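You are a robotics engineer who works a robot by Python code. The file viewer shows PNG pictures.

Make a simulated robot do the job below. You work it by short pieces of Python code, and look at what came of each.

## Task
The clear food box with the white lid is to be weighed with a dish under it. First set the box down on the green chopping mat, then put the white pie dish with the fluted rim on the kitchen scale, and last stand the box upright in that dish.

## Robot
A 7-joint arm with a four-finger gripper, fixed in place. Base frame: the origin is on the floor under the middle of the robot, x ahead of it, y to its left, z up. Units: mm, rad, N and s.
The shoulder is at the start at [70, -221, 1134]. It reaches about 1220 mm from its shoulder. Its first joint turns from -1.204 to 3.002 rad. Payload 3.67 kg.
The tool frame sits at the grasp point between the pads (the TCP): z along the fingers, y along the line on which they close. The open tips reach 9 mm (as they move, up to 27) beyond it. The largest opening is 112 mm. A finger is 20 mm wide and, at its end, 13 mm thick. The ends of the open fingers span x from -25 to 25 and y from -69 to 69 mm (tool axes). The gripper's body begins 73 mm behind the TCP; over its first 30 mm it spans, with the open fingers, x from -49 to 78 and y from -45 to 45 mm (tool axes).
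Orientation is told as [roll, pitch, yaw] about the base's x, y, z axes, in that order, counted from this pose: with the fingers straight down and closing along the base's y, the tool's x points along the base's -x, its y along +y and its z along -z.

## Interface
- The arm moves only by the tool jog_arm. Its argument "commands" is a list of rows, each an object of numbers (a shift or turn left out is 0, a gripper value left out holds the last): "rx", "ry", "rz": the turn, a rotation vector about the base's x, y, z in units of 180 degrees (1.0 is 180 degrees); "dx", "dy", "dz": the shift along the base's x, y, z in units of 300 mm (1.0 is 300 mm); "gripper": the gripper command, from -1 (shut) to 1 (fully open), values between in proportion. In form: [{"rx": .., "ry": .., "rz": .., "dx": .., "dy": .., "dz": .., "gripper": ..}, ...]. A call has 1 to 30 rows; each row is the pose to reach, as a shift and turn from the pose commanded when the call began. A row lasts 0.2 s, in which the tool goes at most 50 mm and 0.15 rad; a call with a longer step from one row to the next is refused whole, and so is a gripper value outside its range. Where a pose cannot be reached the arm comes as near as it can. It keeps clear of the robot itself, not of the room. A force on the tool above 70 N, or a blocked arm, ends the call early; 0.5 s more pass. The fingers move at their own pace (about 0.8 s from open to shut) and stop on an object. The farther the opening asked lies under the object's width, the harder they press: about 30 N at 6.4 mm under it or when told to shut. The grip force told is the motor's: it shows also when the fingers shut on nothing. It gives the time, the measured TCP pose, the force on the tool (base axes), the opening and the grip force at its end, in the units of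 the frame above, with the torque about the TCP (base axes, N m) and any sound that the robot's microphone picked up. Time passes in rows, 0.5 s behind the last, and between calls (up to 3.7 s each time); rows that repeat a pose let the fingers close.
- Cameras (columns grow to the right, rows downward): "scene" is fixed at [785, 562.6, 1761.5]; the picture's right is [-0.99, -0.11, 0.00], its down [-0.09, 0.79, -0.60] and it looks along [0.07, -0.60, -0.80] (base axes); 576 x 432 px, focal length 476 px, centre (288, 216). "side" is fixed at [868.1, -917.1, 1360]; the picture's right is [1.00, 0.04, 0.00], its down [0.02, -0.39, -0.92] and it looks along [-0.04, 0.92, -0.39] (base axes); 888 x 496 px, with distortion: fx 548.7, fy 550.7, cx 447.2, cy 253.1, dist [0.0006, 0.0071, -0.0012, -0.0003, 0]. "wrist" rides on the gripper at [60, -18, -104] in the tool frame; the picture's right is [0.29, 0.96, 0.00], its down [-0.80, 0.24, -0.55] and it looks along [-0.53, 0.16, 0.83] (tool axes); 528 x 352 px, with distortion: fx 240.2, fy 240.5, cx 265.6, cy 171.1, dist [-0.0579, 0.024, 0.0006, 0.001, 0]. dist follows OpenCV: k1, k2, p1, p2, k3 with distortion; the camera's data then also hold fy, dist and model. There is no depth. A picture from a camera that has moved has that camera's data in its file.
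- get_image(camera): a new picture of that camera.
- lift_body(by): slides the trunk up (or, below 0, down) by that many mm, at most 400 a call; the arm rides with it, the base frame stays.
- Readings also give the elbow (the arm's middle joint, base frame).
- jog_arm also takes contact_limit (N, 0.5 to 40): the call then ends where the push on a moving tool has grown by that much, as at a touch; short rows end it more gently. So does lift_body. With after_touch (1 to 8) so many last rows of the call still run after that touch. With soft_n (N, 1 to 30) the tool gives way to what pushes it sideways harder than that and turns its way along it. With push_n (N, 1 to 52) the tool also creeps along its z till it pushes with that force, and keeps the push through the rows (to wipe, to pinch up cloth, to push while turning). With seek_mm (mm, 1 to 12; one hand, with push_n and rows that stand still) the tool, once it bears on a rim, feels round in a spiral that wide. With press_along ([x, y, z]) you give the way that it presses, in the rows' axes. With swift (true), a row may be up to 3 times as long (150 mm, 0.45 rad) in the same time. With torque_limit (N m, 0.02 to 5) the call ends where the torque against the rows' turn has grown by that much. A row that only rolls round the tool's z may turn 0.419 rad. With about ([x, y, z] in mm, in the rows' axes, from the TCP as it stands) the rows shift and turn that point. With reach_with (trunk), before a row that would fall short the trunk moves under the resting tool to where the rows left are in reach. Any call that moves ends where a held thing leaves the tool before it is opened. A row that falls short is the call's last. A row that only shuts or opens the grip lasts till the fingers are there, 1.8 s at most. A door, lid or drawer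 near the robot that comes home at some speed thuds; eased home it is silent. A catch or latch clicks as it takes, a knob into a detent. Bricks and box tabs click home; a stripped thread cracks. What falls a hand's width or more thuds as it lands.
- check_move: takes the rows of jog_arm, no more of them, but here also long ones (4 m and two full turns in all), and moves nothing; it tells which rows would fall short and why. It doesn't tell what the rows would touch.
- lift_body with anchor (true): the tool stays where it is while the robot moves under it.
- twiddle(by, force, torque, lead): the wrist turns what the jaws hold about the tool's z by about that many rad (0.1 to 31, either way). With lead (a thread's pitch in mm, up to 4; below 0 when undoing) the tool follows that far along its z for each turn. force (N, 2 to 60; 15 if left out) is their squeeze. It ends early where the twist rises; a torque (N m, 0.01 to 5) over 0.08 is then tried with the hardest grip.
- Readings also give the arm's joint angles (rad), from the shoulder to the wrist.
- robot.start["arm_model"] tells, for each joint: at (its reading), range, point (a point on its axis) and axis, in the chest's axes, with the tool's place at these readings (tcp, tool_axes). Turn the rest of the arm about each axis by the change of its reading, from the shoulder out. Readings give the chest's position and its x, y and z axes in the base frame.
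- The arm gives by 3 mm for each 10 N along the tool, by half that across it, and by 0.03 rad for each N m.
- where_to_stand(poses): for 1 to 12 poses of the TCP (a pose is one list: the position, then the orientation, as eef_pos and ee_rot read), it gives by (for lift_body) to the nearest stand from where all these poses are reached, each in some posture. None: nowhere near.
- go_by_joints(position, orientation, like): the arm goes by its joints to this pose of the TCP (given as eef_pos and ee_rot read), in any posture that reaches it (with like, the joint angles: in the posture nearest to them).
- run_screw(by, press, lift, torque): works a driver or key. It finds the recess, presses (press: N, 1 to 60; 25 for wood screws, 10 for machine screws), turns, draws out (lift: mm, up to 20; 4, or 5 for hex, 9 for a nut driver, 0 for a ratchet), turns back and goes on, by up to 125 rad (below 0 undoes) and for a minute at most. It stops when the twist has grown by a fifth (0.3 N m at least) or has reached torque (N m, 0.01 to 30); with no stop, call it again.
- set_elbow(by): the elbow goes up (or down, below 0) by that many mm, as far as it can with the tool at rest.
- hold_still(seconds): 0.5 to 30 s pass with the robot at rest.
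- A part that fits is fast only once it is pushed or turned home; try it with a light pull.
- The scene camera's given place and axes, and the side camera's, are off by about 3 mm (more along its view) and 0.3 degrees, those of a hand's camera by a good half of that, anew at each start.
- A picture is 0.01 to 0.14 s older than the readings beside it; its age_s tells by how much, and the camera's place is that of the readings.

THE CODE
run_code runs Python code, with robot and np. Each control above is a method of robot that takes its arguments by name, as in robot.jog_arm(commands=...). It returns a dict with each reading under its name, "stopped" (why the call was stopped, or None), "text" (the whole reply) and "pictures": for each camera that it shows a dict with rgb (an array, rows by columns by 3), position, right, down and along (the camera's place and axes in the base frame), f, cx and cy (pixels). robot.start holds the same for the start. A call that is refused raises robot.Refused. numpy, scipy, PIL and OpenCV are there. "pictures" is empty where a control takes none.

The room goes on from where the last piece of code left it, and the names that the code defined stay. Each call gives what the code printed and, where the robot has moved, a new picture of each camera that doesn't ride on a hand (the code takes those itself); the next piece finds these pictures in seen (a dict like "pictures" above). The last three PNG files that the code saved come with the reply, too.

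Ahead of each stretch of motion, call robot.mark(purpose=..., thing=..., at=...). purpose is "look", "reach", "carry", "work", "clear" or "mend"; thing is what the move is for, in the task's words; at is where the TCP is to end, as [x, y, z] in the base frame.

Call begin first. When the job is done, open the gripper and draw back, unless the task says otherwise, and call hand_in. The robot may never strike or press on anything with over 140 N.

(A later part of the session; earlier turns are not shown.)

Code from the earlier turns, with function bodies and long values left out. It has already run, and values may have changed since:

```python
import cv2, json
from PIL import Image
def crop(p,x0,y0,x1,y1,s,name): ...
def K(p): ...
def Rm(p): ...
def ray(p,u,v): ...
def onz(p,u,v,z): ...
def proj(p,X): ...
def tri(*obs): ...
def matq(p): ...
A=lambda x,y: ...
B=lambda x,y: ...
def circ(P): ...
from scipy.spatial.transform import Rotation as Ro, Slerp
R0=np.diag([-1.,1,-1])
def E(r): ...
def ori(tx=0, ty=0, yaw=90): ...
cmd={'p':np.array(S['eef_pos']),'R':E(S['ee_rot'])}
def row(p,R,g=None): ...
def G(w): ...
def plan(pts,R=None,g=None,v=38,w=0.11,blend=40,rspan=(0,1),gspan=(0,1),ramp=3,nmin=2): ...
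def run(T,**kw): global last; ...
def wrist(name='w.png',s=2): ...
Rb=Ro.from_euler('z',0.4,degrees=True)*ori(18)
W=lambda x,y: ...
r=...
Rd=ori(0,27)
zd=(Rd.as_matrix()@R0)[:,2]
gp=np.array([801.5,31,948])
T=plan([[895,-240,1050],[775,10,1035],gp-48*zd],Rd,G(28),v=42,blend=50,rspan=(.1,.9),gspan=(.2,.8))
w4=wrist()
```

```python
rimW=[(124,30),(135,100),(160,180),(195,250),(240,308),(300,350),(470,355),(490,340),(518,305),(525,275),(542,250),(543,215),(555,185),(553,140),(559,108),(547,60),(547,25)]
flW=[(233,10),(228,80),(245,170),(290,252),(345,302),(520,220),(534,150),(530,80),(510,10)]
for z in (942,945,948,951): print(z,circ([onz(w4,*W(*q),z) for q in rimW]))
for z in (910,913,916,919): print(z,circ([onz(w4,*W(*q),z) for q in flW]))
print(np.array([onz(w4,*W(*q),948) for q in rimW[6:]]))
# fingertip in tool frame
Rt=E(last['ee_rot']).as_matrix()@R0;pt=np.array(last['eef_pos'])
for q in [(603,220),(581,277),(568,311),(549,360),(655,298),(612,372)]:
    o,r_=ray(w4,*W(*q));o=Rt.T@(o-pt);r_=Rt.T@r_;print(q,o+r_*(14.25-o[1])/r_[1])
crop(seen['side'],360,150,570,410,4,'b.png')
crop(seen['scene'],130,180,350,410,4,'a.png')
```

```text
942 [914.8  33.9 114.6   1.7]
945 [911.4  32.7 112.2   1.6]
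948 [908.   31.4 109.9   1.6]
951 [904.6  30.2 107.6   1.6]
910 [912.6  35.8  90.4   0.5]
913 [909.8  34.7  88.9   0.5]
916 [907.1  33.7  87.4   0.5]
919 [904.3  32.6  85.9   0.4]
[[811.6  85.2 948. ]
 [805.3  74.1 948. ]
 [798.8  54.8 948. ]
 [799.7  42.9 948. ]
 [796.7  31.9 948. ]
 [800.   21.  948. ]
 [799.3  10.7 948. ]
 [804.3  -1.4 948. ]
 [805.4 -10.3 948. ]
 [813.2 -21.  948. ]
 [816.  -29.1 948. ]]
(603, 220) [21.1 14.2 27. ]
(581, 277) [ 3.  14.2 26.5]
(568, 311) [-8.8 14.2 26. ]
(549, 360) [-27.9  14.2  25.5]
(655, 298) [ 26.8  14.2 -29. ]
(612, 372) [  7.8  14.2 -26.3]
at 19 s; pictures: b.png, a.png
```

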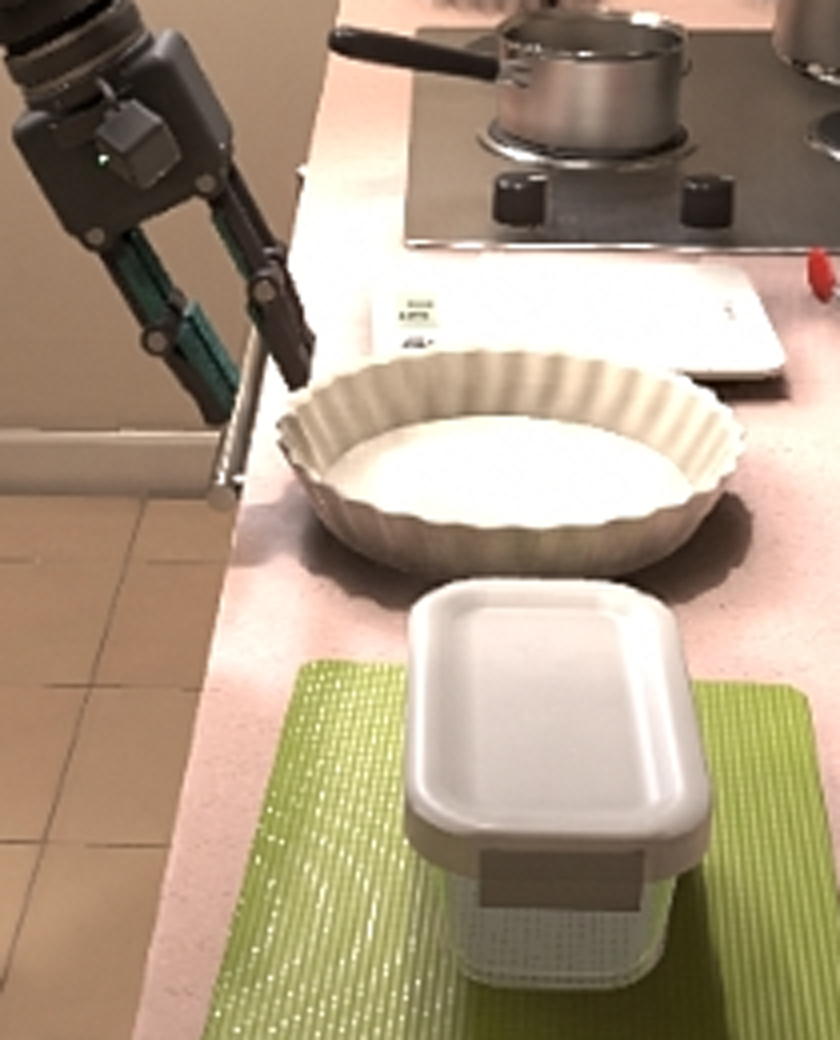

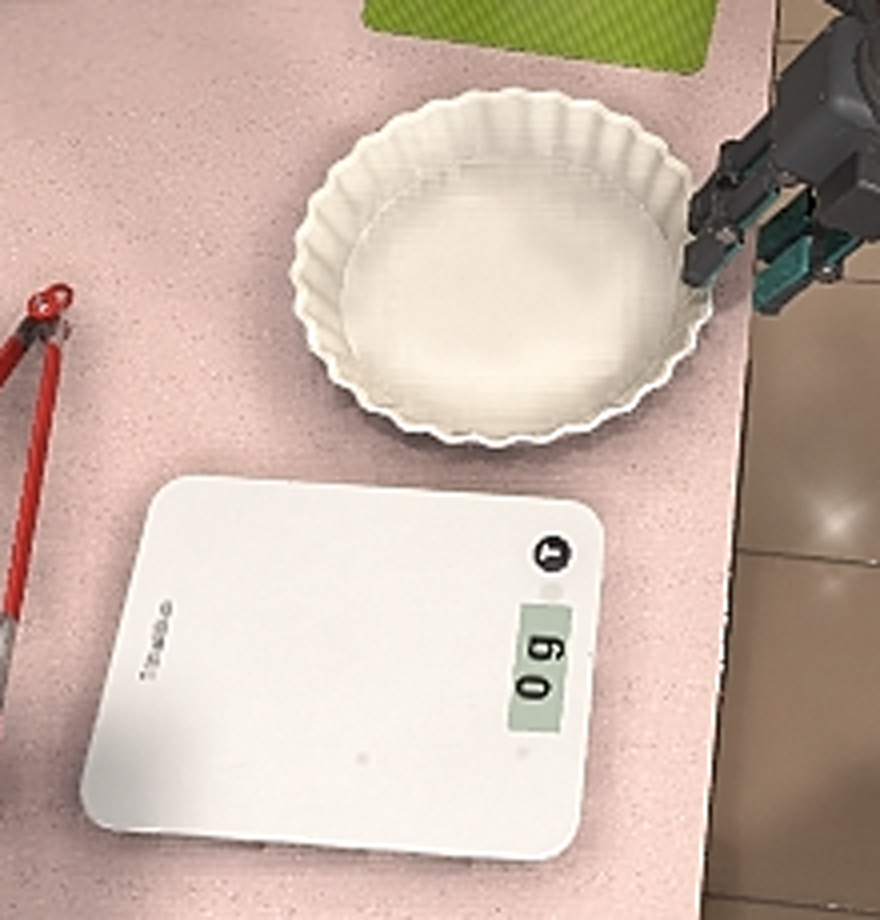

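```python
gp=np.array([803.2,31.5,947.3])
T=plan([gp],g=G(22),v=13,ramp=2,gspan=(0,.5))
r=run(T)
if not r['stopped'] and np.linalg.norm(r['ft_force'])<5:
    r=run([(gp,Rd,-1.0)])
w5=wrist()
```

```text
clock: 20.9
eef_pos: [801.1, 30.3, 948.2]
ee_rot: [-0.47, -0.005, 1.567]
ft_force: [0.2, 0.3, -0.2]
torque: [0.0, 0.02, -0.01]
gripper_width: 22.0
gripper_force: 0.0
joint angles: [2.445, -0.154, 0.37, 1.798, -0.99, -0.333, -0.314]
elbow: [427.6, -128.2, 1505.1]
joints allow a turn about the tool's z of: [0.698, -2.793]
trunk travel left (down, up): [-582.0, 258.0]
chest position: [1.8, -0.8, 1134.1]
chest axes: [[1.0, 0.0, -0.0003], [0.0, 1.0, 0.0001], [0.0003, -0.0001, 1.0]]
clock: 21.7
eef_pos: [802.3, 30.8, 945.9]
ee_rot: [-0.47, -0.005, 1.567]
ft_force: [-0.6, -0.3, -0.5]
mean force: [0.06, -0.08, 0.06]
torque: [-0.11, -0.02, -0.08]
gripper_width: 7.6
gripper_force: 29.8
joint angles: [2.445, -0.155, 0.368, 1.798, -0.99, -0.332, -0.312]
elbow: [423.3, -130.1, 1502.5]
joints allow a turn about the tool's z of: [0.698, -2.793]
trunk travel left (down, up): [-582.0, 258.0]
chest position: [1.8, -0.8, 1134.1]
chest axes: [[1.0, 0.0, -0.0003], [0.0, 1.0, 0.0002], [0.0003, -0.0002, 1.0]]
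at 22 s; pictures: scene, side, w.png
```

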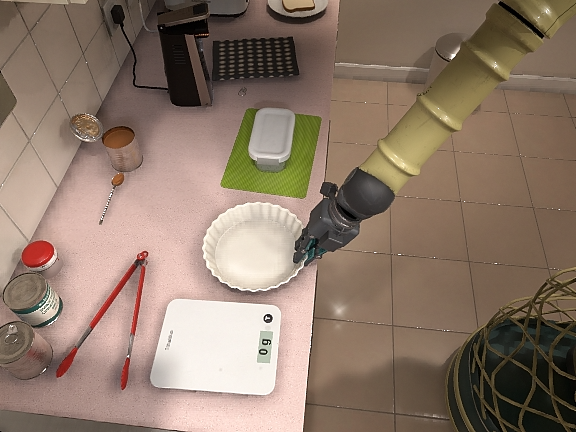

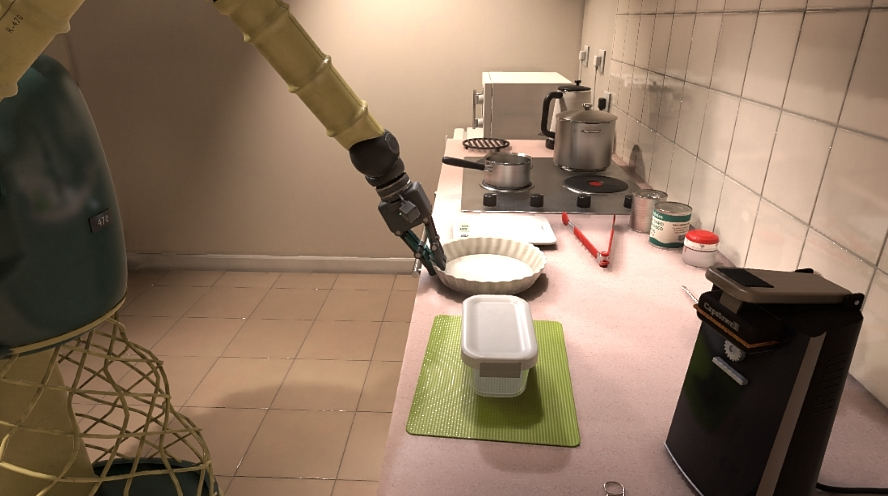

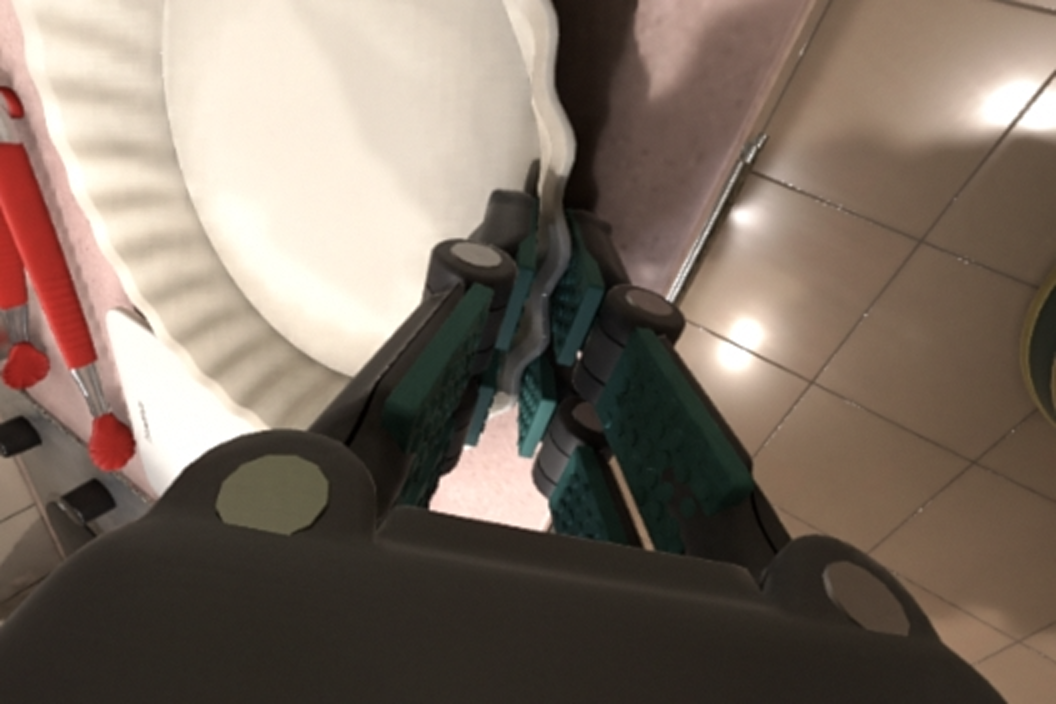

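```python
robot.mark(purpose='carry',thing='white pie dish with the fluted rim',at=[862,241,966])
r=run(plan([gp+[0,0,50]],v=13,ramp=2))
w6=wrist()
```

```text
clock: 23.8
eef_pos: [803.1, 32.5, 996.6]
ee_rot: [-0.466, -0.002, 1.574]
ft_force: [0.4, 0.1, -6.6]
torque: [-0.02, 0.63, -0.02]
gripper_width: 7.6
gripper_force: 29.1
joint angles: [2.478, -0.063, 0.454, 1.787, -0.997, -0.456, -0.368]
elbow: [414.6, -173.1, 1524.3]
joints allow a turn about the tool's z of: [1.222, -2.793]
trunk travel left (down, up): [-582.0, 258.0]
chest position: [2.2, -0.6, 1134.8]
chest axes: [[1.0, 0.0, -0.0006], [0.0, 1.0, -0.0001], [0.0006, 0.0001, 1.0]]
at 24 s; pictures: scene, side, w.png
```

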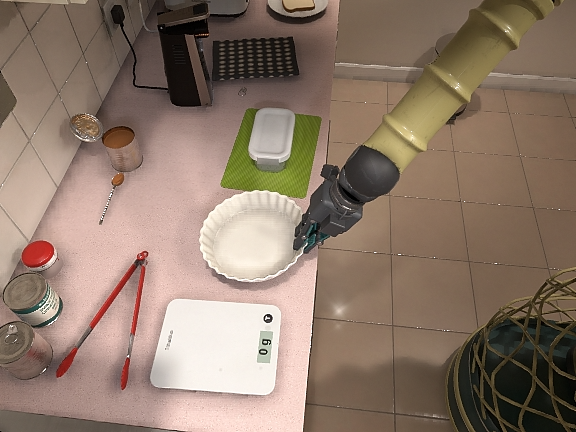

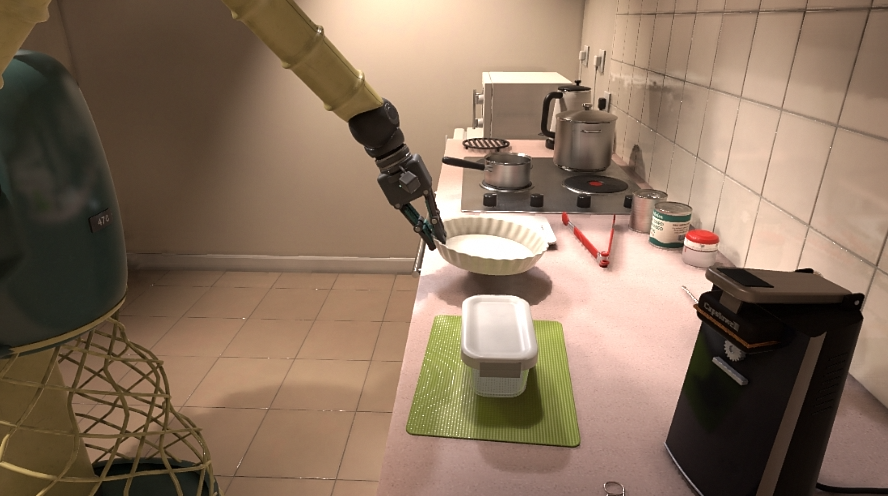

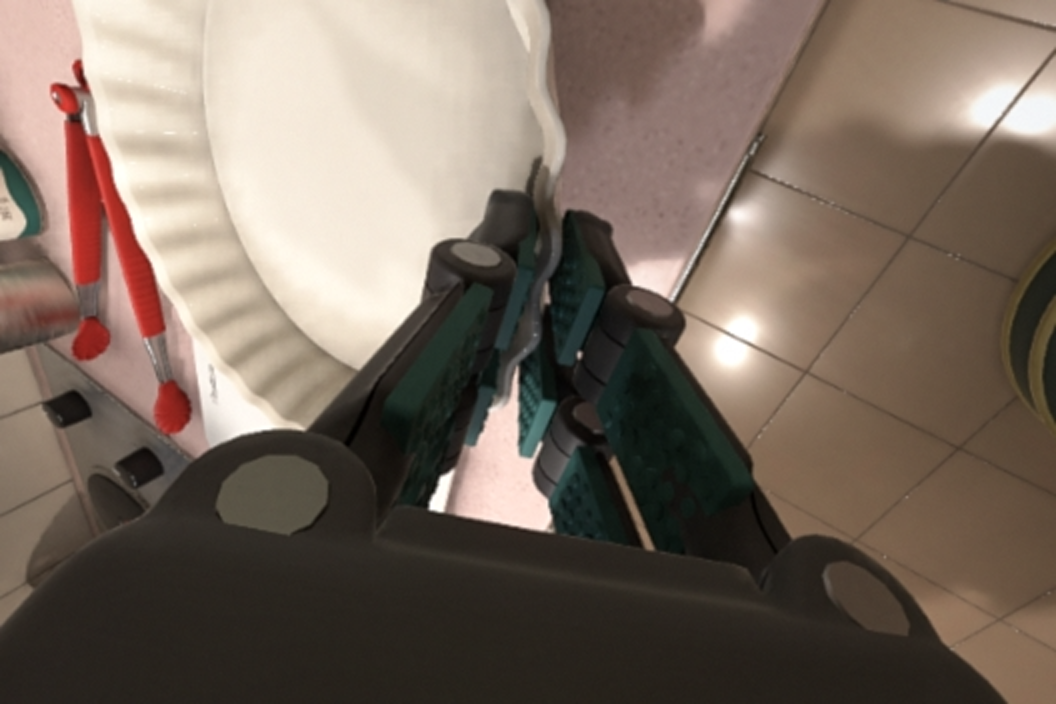

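```python
from scipy.optimize import least_squares
def fitdish(obs,x0):
    def res(x):
        c=x[:3];n=Ro.from_euler('xy',x[3:5],degrees=True).apply([0,0,1]);o_=[]
        for p,pts,dz,rad in obs:
            for u,v in pts:
                o,r=ray(p,u,v);cc=c+n*dz;X=o+r*((cc-o)@n)/(r@n);o_.append(np.linalg.norm(X-cc)-rad)
        return o_
    s=least_squares(res,x0);return s.x,np.std(s.fun)
Wl=lambda L:[W(*q) for q in L]
print(fitdish([(w5,Wl([(20,20),(40,110),(70,195),(115,275),(160,335),(240,415),(555,30),(560,100),(574,160),(566,205),(570,255),(550,300)]),0,108.5),
 (w5,Wl([(166,10),(164,90),(185,185),(235,283),(300,350),(345,375),(505,15),(530,95)]),-32,87.3)],[907,32,949,0,0]))
print(fitdish([(w6,Wl([(78,20),(92,110),(115,195),(155,275),(200,345),(270,410),(545,10),(550,80),(564,150),(557,200),(560,250),(542,295)]),0,108.5),
 (w6,Wl([(208,10),(203,90),(220,185),(262,278),(315,342),(355,369),(510,15),(532,100)]),-32,87.3)],[907,32,990,0,0]))
w7=wrist()
print(np.abs(w7['rgb'].astype(int)-w6['rgb']).mean())
crop(seen['side'],360,150,570,320,5,'b.png')
```

```text
(array([908.1,  35.1, 944.9,   0.9,  -2.4]), np.float64(1.3217105616234144))
(array([912.2,  36.6, 985.7,   1. ,   2.4]), np.float64(1.77440981494855))
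1.6154872589531681
at 24 s; pictures: w.png, b.png
```

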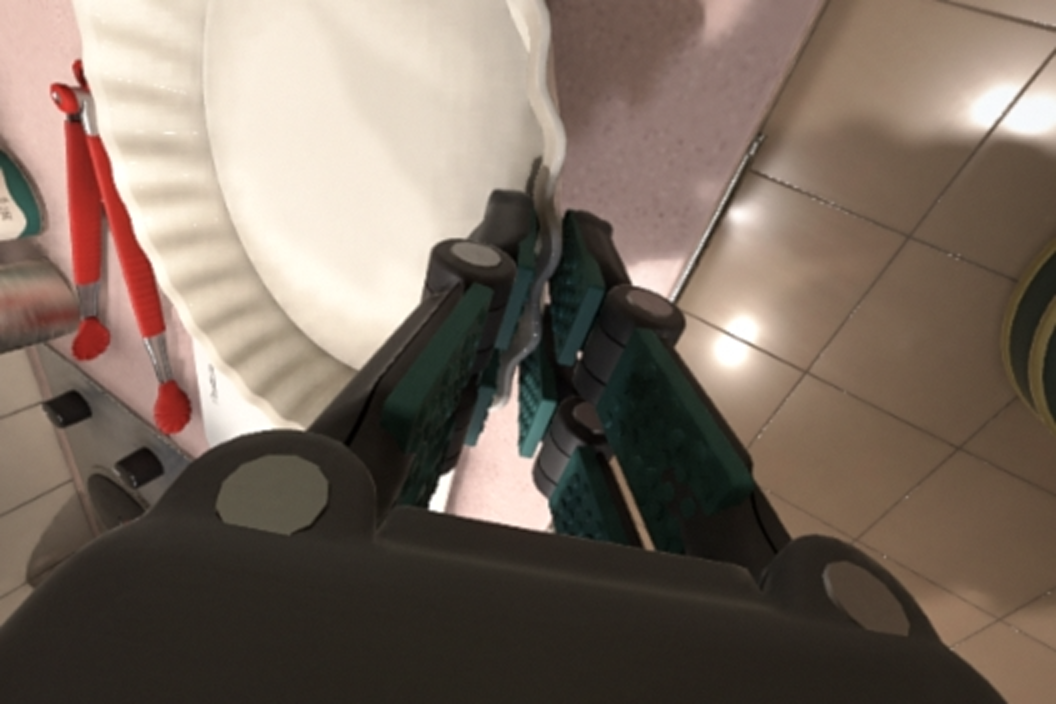

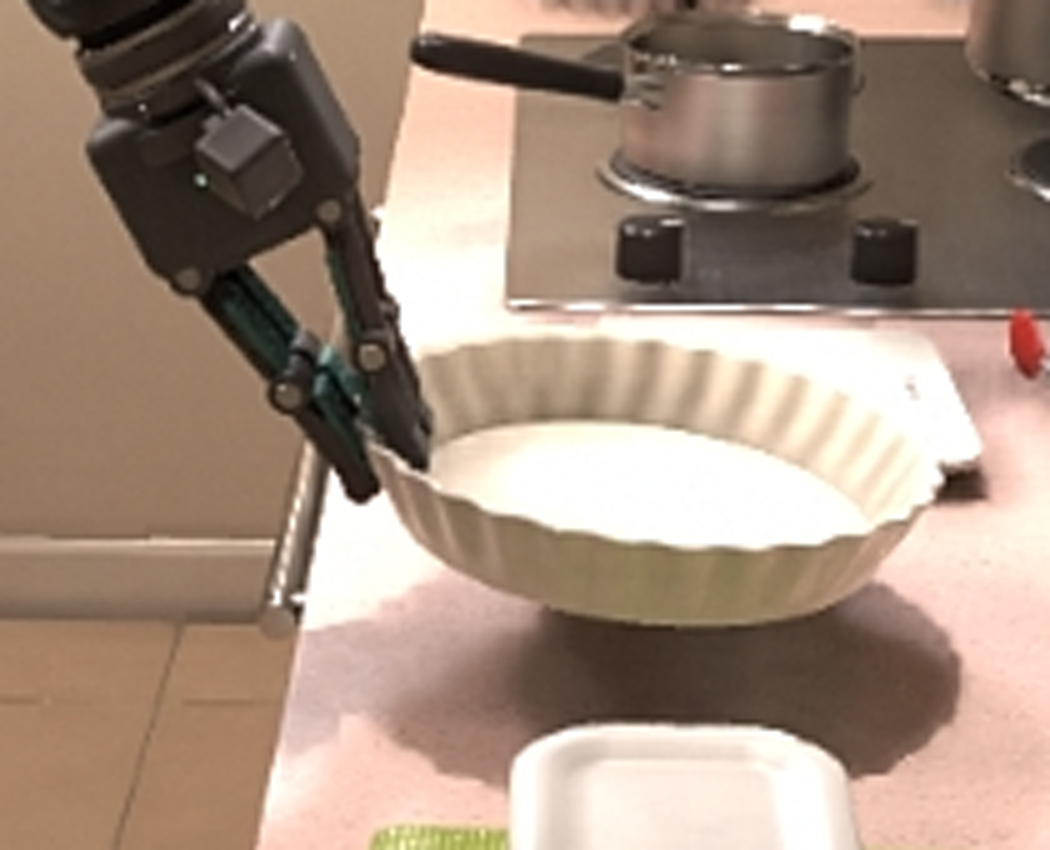

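```python
Rd2=ori(0,30)
r=run(plan([[815,80,1005],[856,240,1003],[856,240,980]],Rd2,v=26,blend=30,rspan=(0,.3)))
w8=wrist()
crop(seen['side'],400,130,590,290,5,'b.png')
crop(seen['scene'],130,220,350,420,4,'a.png')
```

```text
clock: 27.0
eef_pos: [857.1, 240.3, 979.0]
ee_rot: [-0.522, -0.005, 1.568]
ft_force: [0.1, 0.2, -6.2]
torque: [0.0, 0.63, -0.02]
gripper_width: 7.6
gripper_force: 29.8
joint angles: [2.238, -0.239, 0.682, 1.377, -1.122, -0.724, -0.222]
elbow: [477.7, -75.7, 1421.8]
joints allow a turn about the tool's z of: [0.524, -2.793]
trunk travel left (down, up): [-582.0, 258.0]
chest position: [0.7, 0.2, 1133.7]
chest axes: [[1.0, 0.0, -0.0008], [0.0, 1.0, -0.0001], [0.0008, 0.0001, 1.0]]
at 27 s; pictures: scene, side, w.png, b.png, a.png
```

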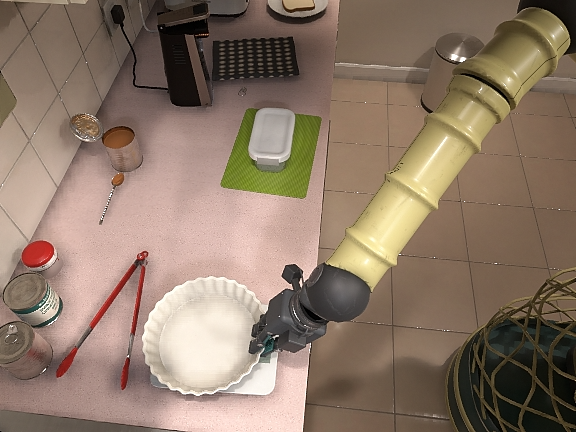

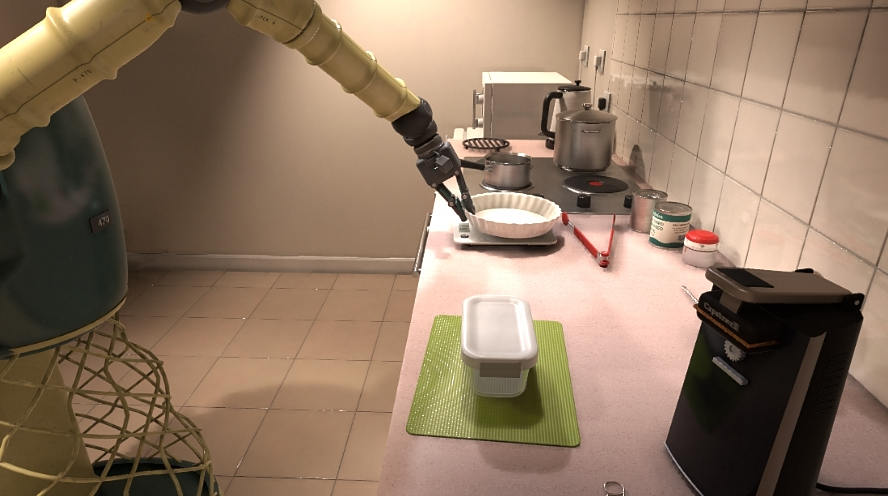

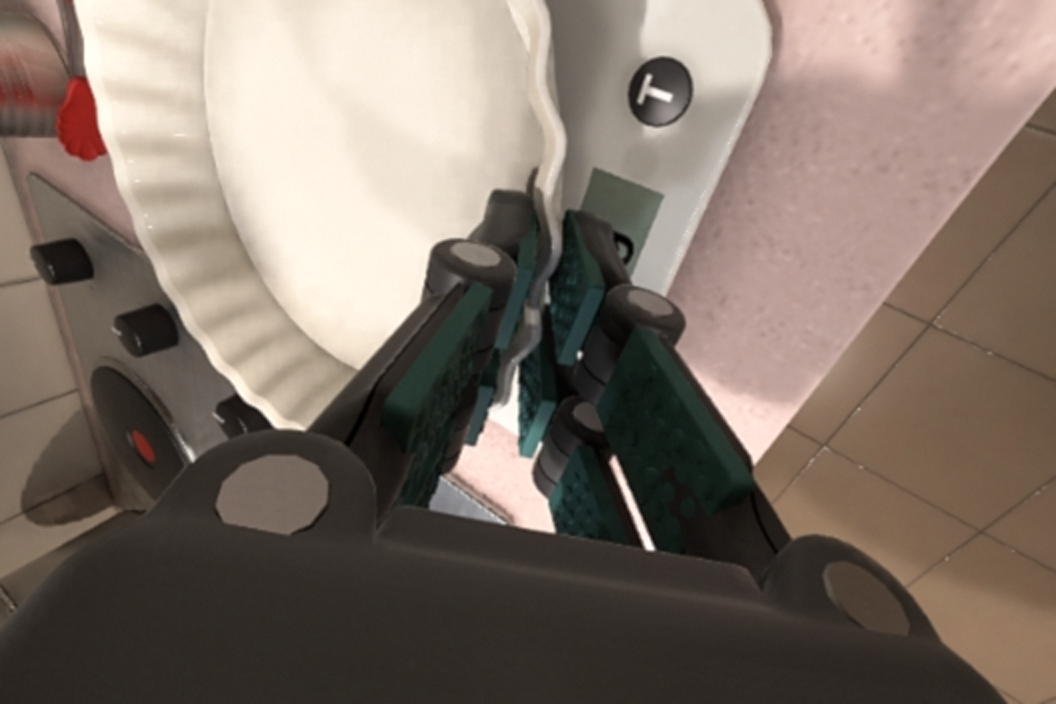

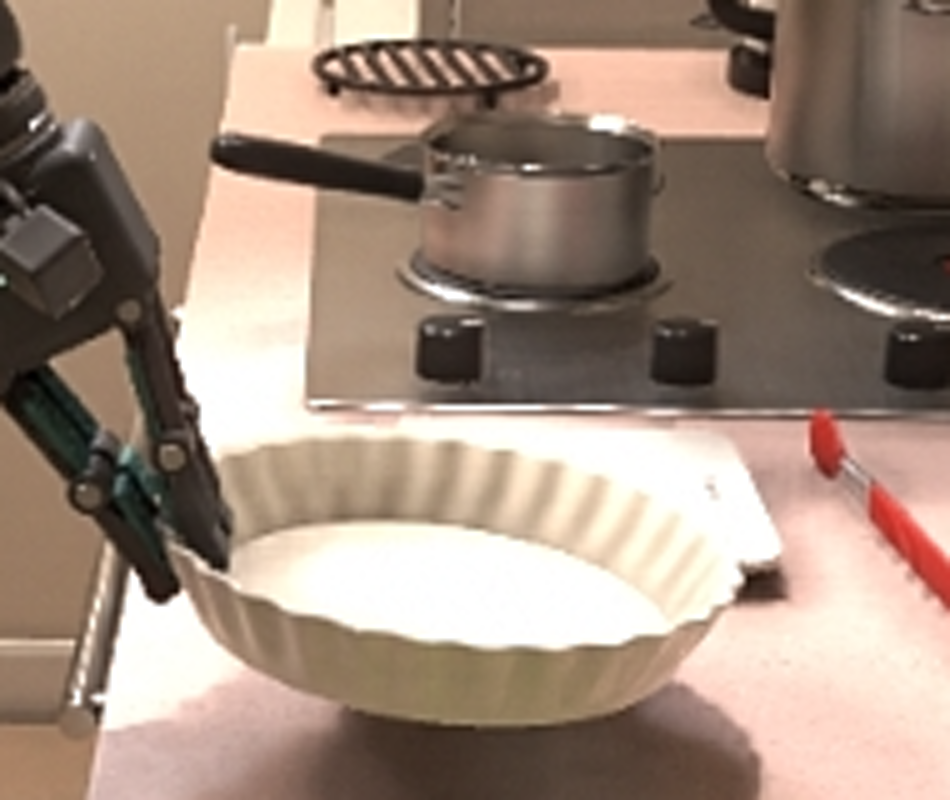

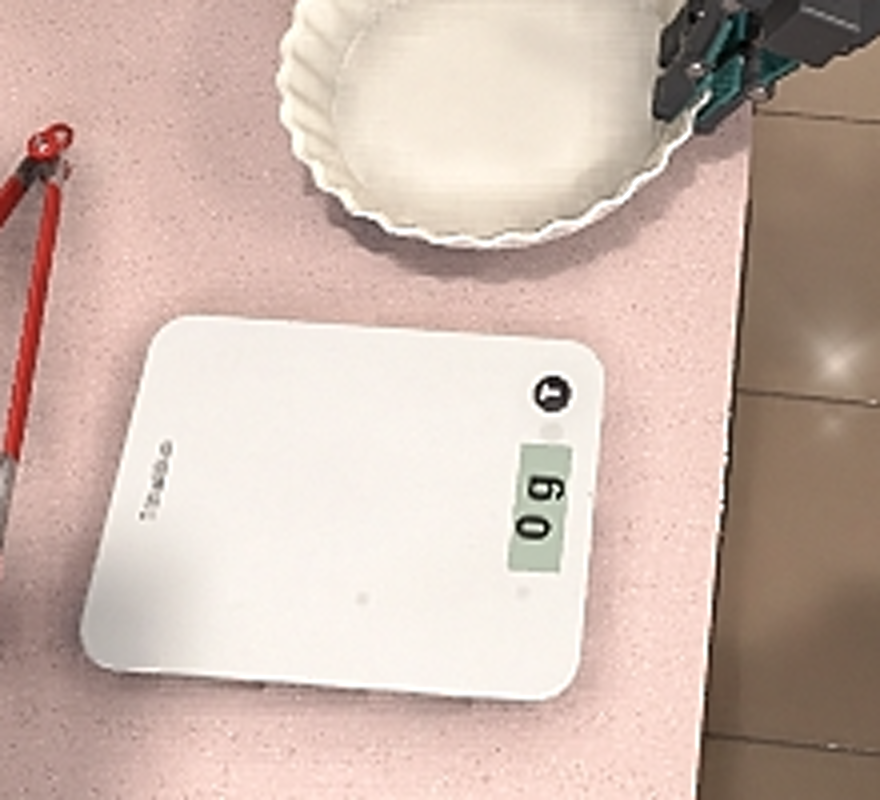

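```python
zs=[977,974,971,969,967,965.5,964,962.5,961]
ts=[30,29.5,29,28.5,28,28,28,28,28]
r=run([(np.array([856,240,z]),ori(0,t),-1.0) for z,t in zip(zs,ts)],contact_limit=7.5)
w9=wrist()
```

```text
clock: 29.4
eef_pos: [856.4, 240.4, 964.7]
ee_rot: [-0.516, -0.009, 1.571]
ft_force: [-0.5, 0.3, -4.3]
torque: [-0.04, 0.11, 0.02]
gripper_width: 7.6
gripper_force: 29.6
joint angles: [2.222, -0.244, 0.674, 1.381, -1.129, -0.707, -0.211]
elbow: [482.2, -72.4, 1414.5]
joints allow a turn about the tool's z of: [0.873, -2.793]
trunk travel left (down, up): [-582.0, 258.0]
chest position: [0.0, -0.2, 1134.2]
chest axes: [[1.0, 0.0, -0.0005], [0.0, 1.0, 0.0], [0.0005, 0.0, 1.0]]
stopped in row 9: the force on the tool changed by as much as was asked; the commanded pose now lies on the row's line, as far along as the tool got
at 29 s; pictures: scene, side, w.png
```

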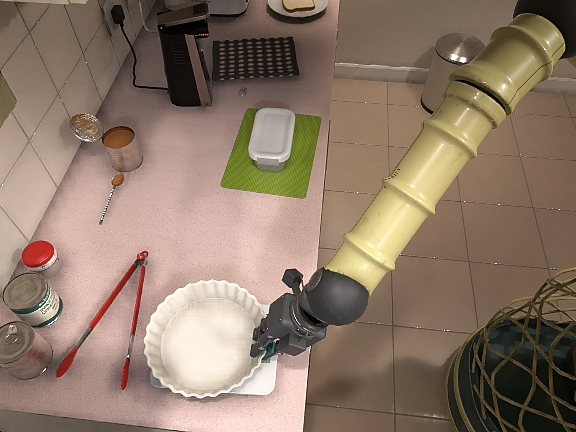

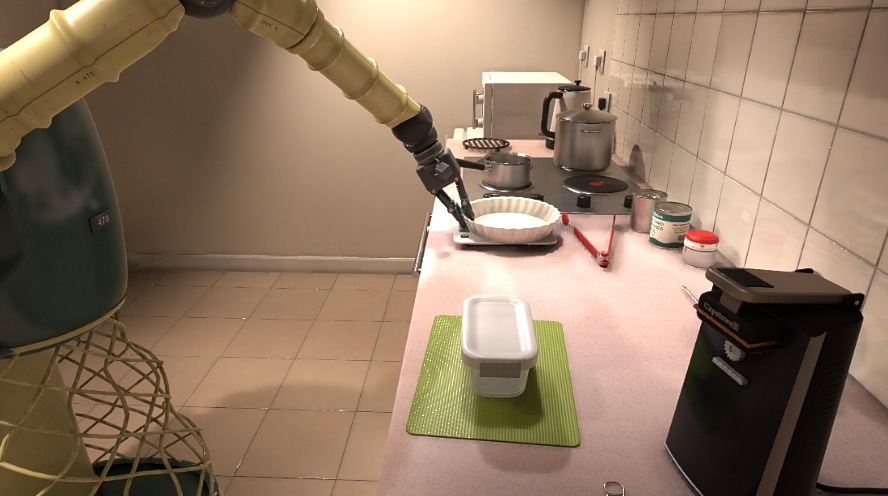

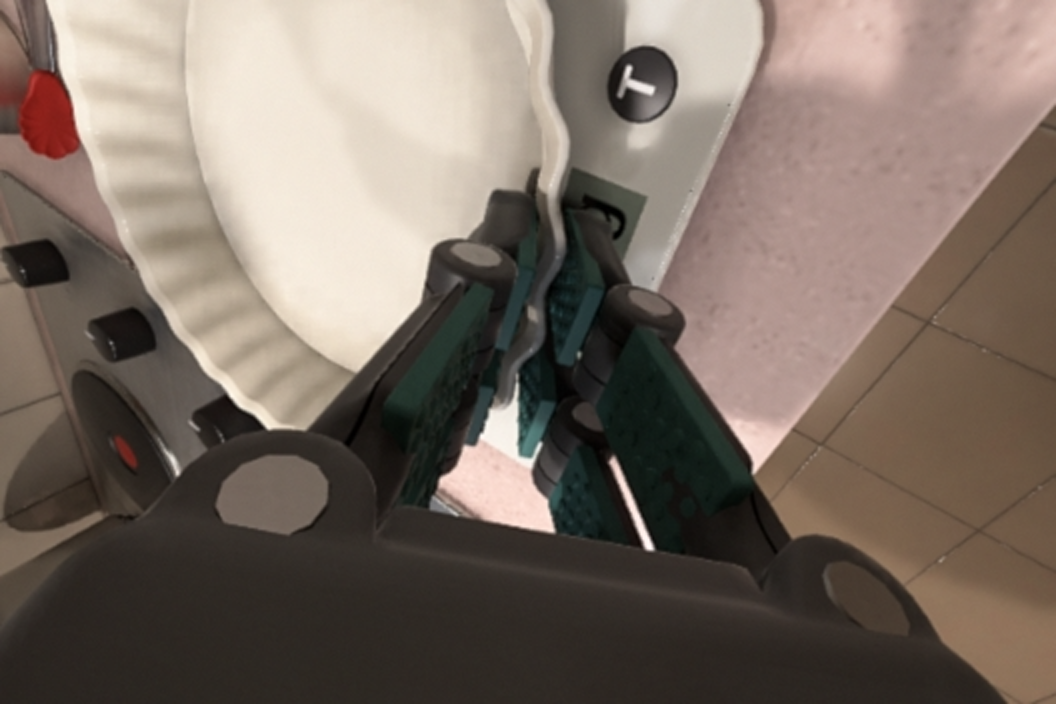

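```python
zd=(cmd['R'].as_matrix()@R0)[:,2]
out=cmd['p']-48*zd
robot.mark(purpose='clear',thing='white pie dish with the fluted rim',at=list(out))
T=[(cmd['p'].copy(),cmd['R'],G(20))];cmd['g']=G(20)
T+=plan([out],v=20,ramp=1.5)
r=run(T)
w10=wrist('w0.png')
cmd['p']=np.array(r['eef_pos']);cmd['R']=E(r['ee_rot'])
if not r['stopped'] and abs(r['ft_force'][2])<2:
    robot.mark(purpose='reach',thing='clear food box with the white lid',at=[910.7,-267.6,963])
    T=plan([[828,200,1050],[905,-262,1060],[910.7,-283,1013]],Rb,1.0,v=42,blend=50,rspan=(.08,.85),gspan=(.25,.75))
    run(T)
    w11=wrist()
```

```text
clock: 31.0
eef_pos: [834.3, 238.7, 1007.5]
ee_rot: [-0.492, -0.004, 1.572]
ft_force: [0.5, 0.1, -0.2]
torque: [0.04, 0.0, 0.0]
gripper_width: 20.1
gripper_force: 0.0
joint angles: [2.286, -0.215, 0.719, 1.424, -1.073, -0.756, -0.25]
elbow: [468.3, -86.2, 1443.4]
joints allow a turn about the tool's z of: [0.873, -2.793]
trunk travel left (down, up): [-582.0, 258.0]
chest position: [-0.4, -0.2, 1134.3]
chest axes: [[1.0, 0.0, -0.0002], [0.0, 1.0, 0.0001], [0.0002, -0.0001, 1.0]]
clock: 35.6
eef_pos: [907.9, -282.5, 1011.9]
ee_rot: [0.0, -0.311, 1.573]
ft_force: [0.3, -0.5, 1.3]
torque: [-0.01, -0.03, 0.03]
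gripper_width: 111.6
gripper_force: 0.0
joint angles: [2.068, 0.635, 0.841, 1.257, -0.75, -1.222, -1.251]
elbow: [463.5, -509.4, 1321.7]
joints allow a turn about the tool's z of: [5.236, -1.92]
trunk travel left (down, up): [-582.0, 258.0]
chest position: [-0.4, -0.7, 1133.7]
chest axes: [[1.0, 0.0, -0.0002], [0.0, 1.0, 0.0005], [0.0002, -0.0005, 1.0]]
at 36 s; pictures: scene, side, w0.png, w.png
```

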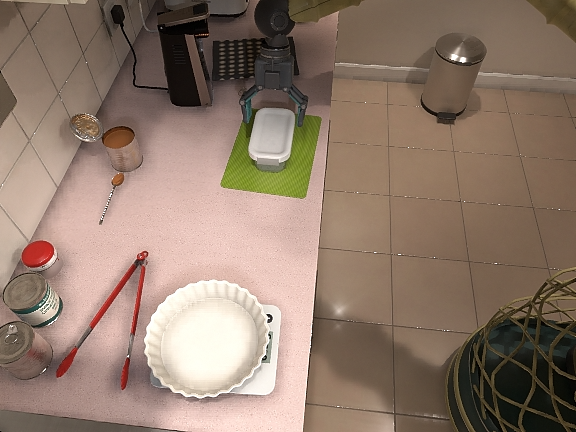

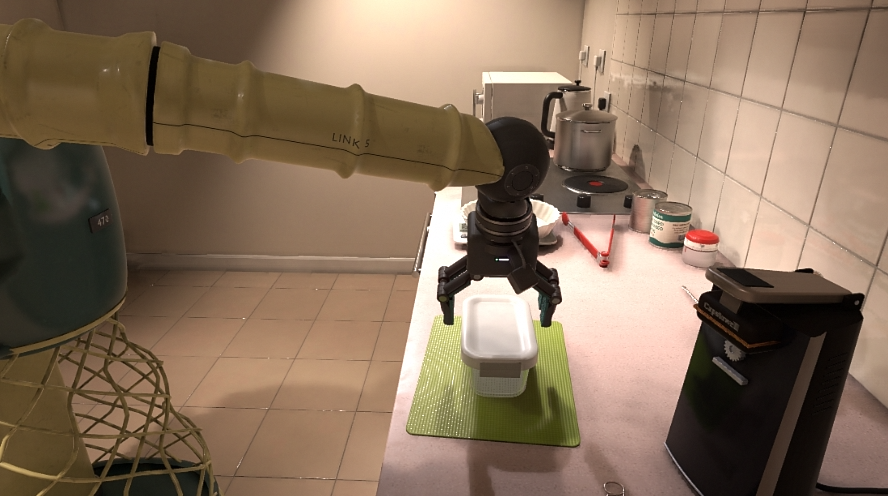

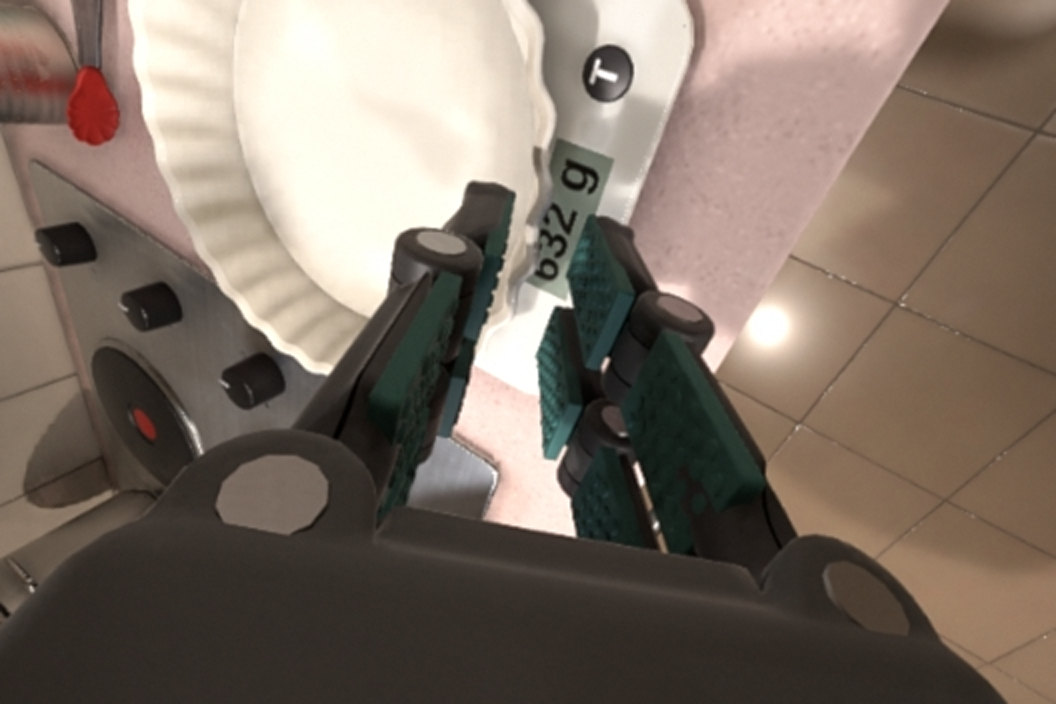

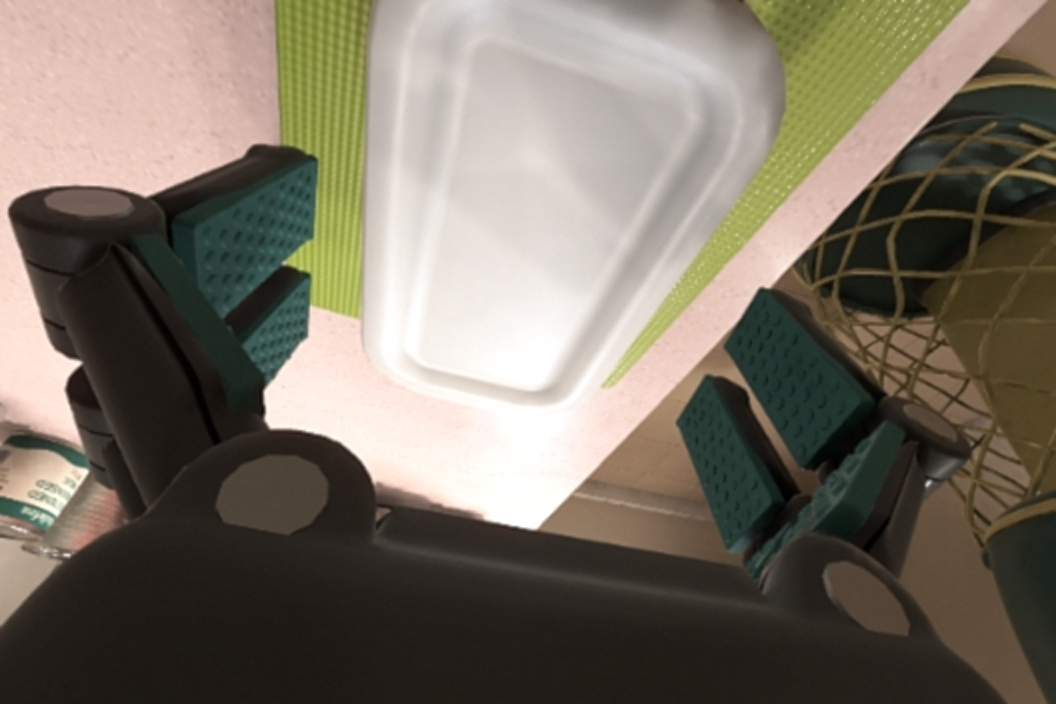

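```python
z=974
print('L',[onz(w11,*W(*q),z)[:2] for q in [(369,40),(365,170),(361,320)]],'R',[onz(w11,*W(*q),z)[:2] for q in [(772,145),(690,265),(620,360)]],'far',[onz(w11,*W(*q),z+4)[:2] for q in [(450,399),(510,411)]])
rimW=[(133,30),(143,110),(165,180),(195,248),(240,308),(290,355),(512,315),(518,280),(535,250),(540,215),(552,190),(548,150),(555,115),(543,70),(544,30)]
flW=[(241,10),(234,90),(250,175),(290,255),(345,307),(533,150),(528,80),(508,12)]
for z in (964,966,968): print(z,circ([onz(w10,*W(*q),z) for q in rimW]))
for z in (932,934,936): print(z,circ([onz(w10,*W(*q),z) for q in flW]))
s2=seen['scene'];im=cv2.resize(s2['rgb'][260:420,120:300],None,fx=5,fy=5,interpolation=cv2.INTER_CUBIC)
a=np.linspace(0,2*np.pi,60)
for u,v in proj(s2,np.c_[963+108.5*np.cos(a),242+108.5*np.sin(a),np.full(60,966.5)]): cv2.circle(im,(int((u+.5-120)*5),int((v+.5-260)*5)),2,(0,0,255),-1)
Image.fromarray(im).save('a.png')
cmd['p']=np.array(last['eef_pos']);cmd['R']=E(last['ee_rot'])
print(robot.check_move(commands=[row(p,Rb) for p in ([910,-267,963],[912,-260,1060],[962,241,1060],[962,241,984])])['text'])
```

```text
L [array([ 961.4, -320.3]), array([ 961.5, -285.3]), array([ 961.9, -217.1])] R [array([ 861.2, -327.6]), array([ 859.8, -285.3]), array([ 859.8, -232. ])] far [array([ 920.3, -181. ]), array([ 892.3, -182.3])]
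964 [968.6 243.7 113.    1.4]
966 [966.3 242.8 111.4   1.4]
968 [964.  241.9 109.8   1.4]
932 [966.1 245.2  89.9   0.6]
934 [964.3 244.5  88.9   0.6]
936 [962.4 243.7  87.9   0.6]
every row is in reach
at 36 s; pictures: scene, side, a.png
```

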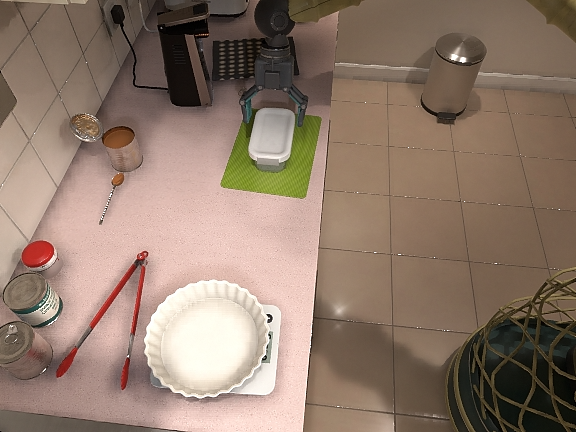

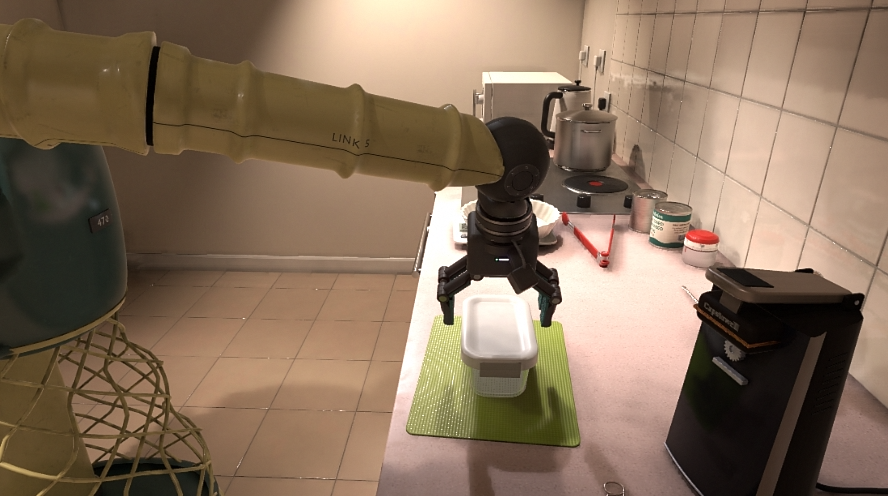

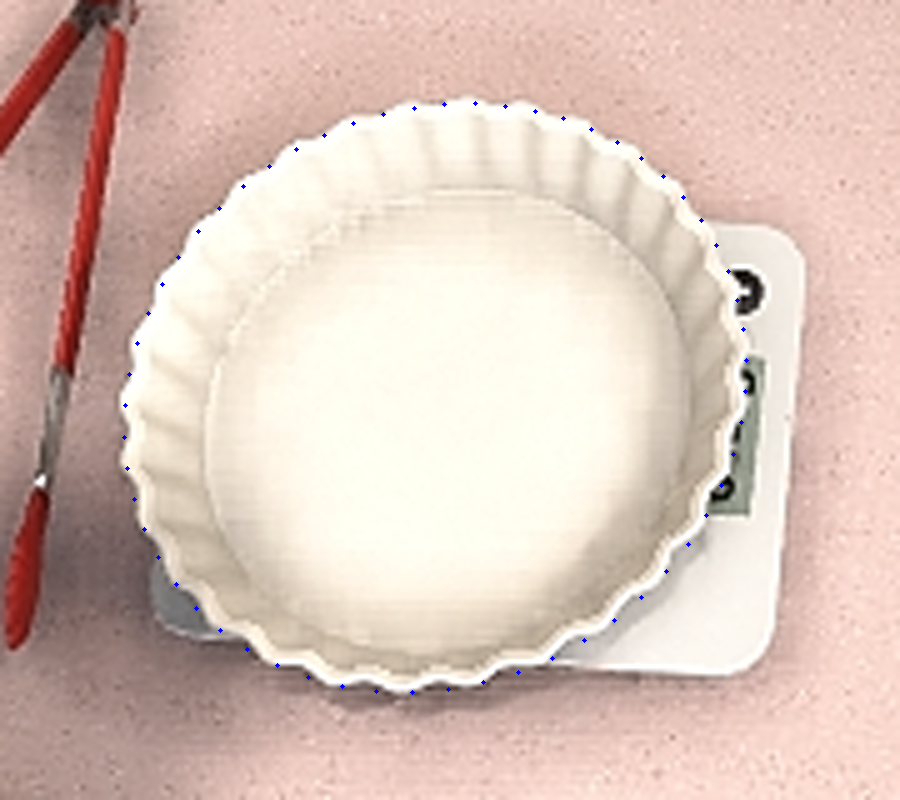

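```python
T=plan([[910.8,-278,997],[910.8,-267.5,962.5]],Rb,v=16,ramp=2)
T+=[(T[-1][0],Rb,G(88))]
r=run(T)
w12=wrist('w0.png')
if not r['stopped'] and 93<r['gripper_width']<101 and np.linalg.norm(r['ft_force'])<6:
    gb=np.array(r['eef_pos'])
    robot.mark(purpose='carry',thing='clear food box with the white lid',at=[962.5,242,985])
    r=run(plan([[911,-262,1050],[962.3,241.5,1062],[962.3,241.5,1000]],v=42,blend=45))
    w13=wrist()
    crop(robot.get_image(camera='side')['pictures']['side'],420,130,600,270,6,'b.png')
```

```text
clock: 37.6
eef_pos: [910.8, -268.5, 962.7]
ee_rot: [0.0, -0.316, 1.581]
ft_force: [-0.9, -0.1, 1.4]
torque: [0.03, -0.04, 0.05]
gripper_width: 97.3
gripper_force: 26.4
joint angles: [2.007, 0.623, 0.848, 1.265, -0.766, -1.162, -1.253]
elbow: [478.9, -501.8, 1299.6]
joints allow a turn about the tool's z of: [5.236, -1.92]
trunk travel left (down, up): [-582.0, 258.0]
chest position: [1.8, -0.8, 1133.7]
chest axes: [[1.0, 0.0, -0.0002], [0.0, 1.0, 0.0006], [0.0002, -0.0006, 1.0]]
clock: 41.7
eef_pos: [962.9, 243.5, 1000.4]
ee_rot: [0.004, -0.313, 1.581]
ft_force: [1.1, -0.4, -0.7]
torque: [-0.01, 0.03, -0.03]
gripper_width: 97.3
gripper_force: 25.8
joint angles: [1.826, -0.197, 0.962, 0.565, -0.616, -1.285, -0.991]
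elbow: [562.4, -91.1, 1241.7]
joints allow a turn about the tool's z of: [4.189, -2.094]
trunk travel left (down, up): [-582.0, 258.0]
chest position: [0.6, -0.4, 1134.6]
chest axes: [[1.0, 0.0002, -0.0004], [-0.0002, 1.0, 0.0], [0.0004, 0.0, 1.0]]
at 42 s; pictures: scene, side, w0.png, w.png, b.png
```

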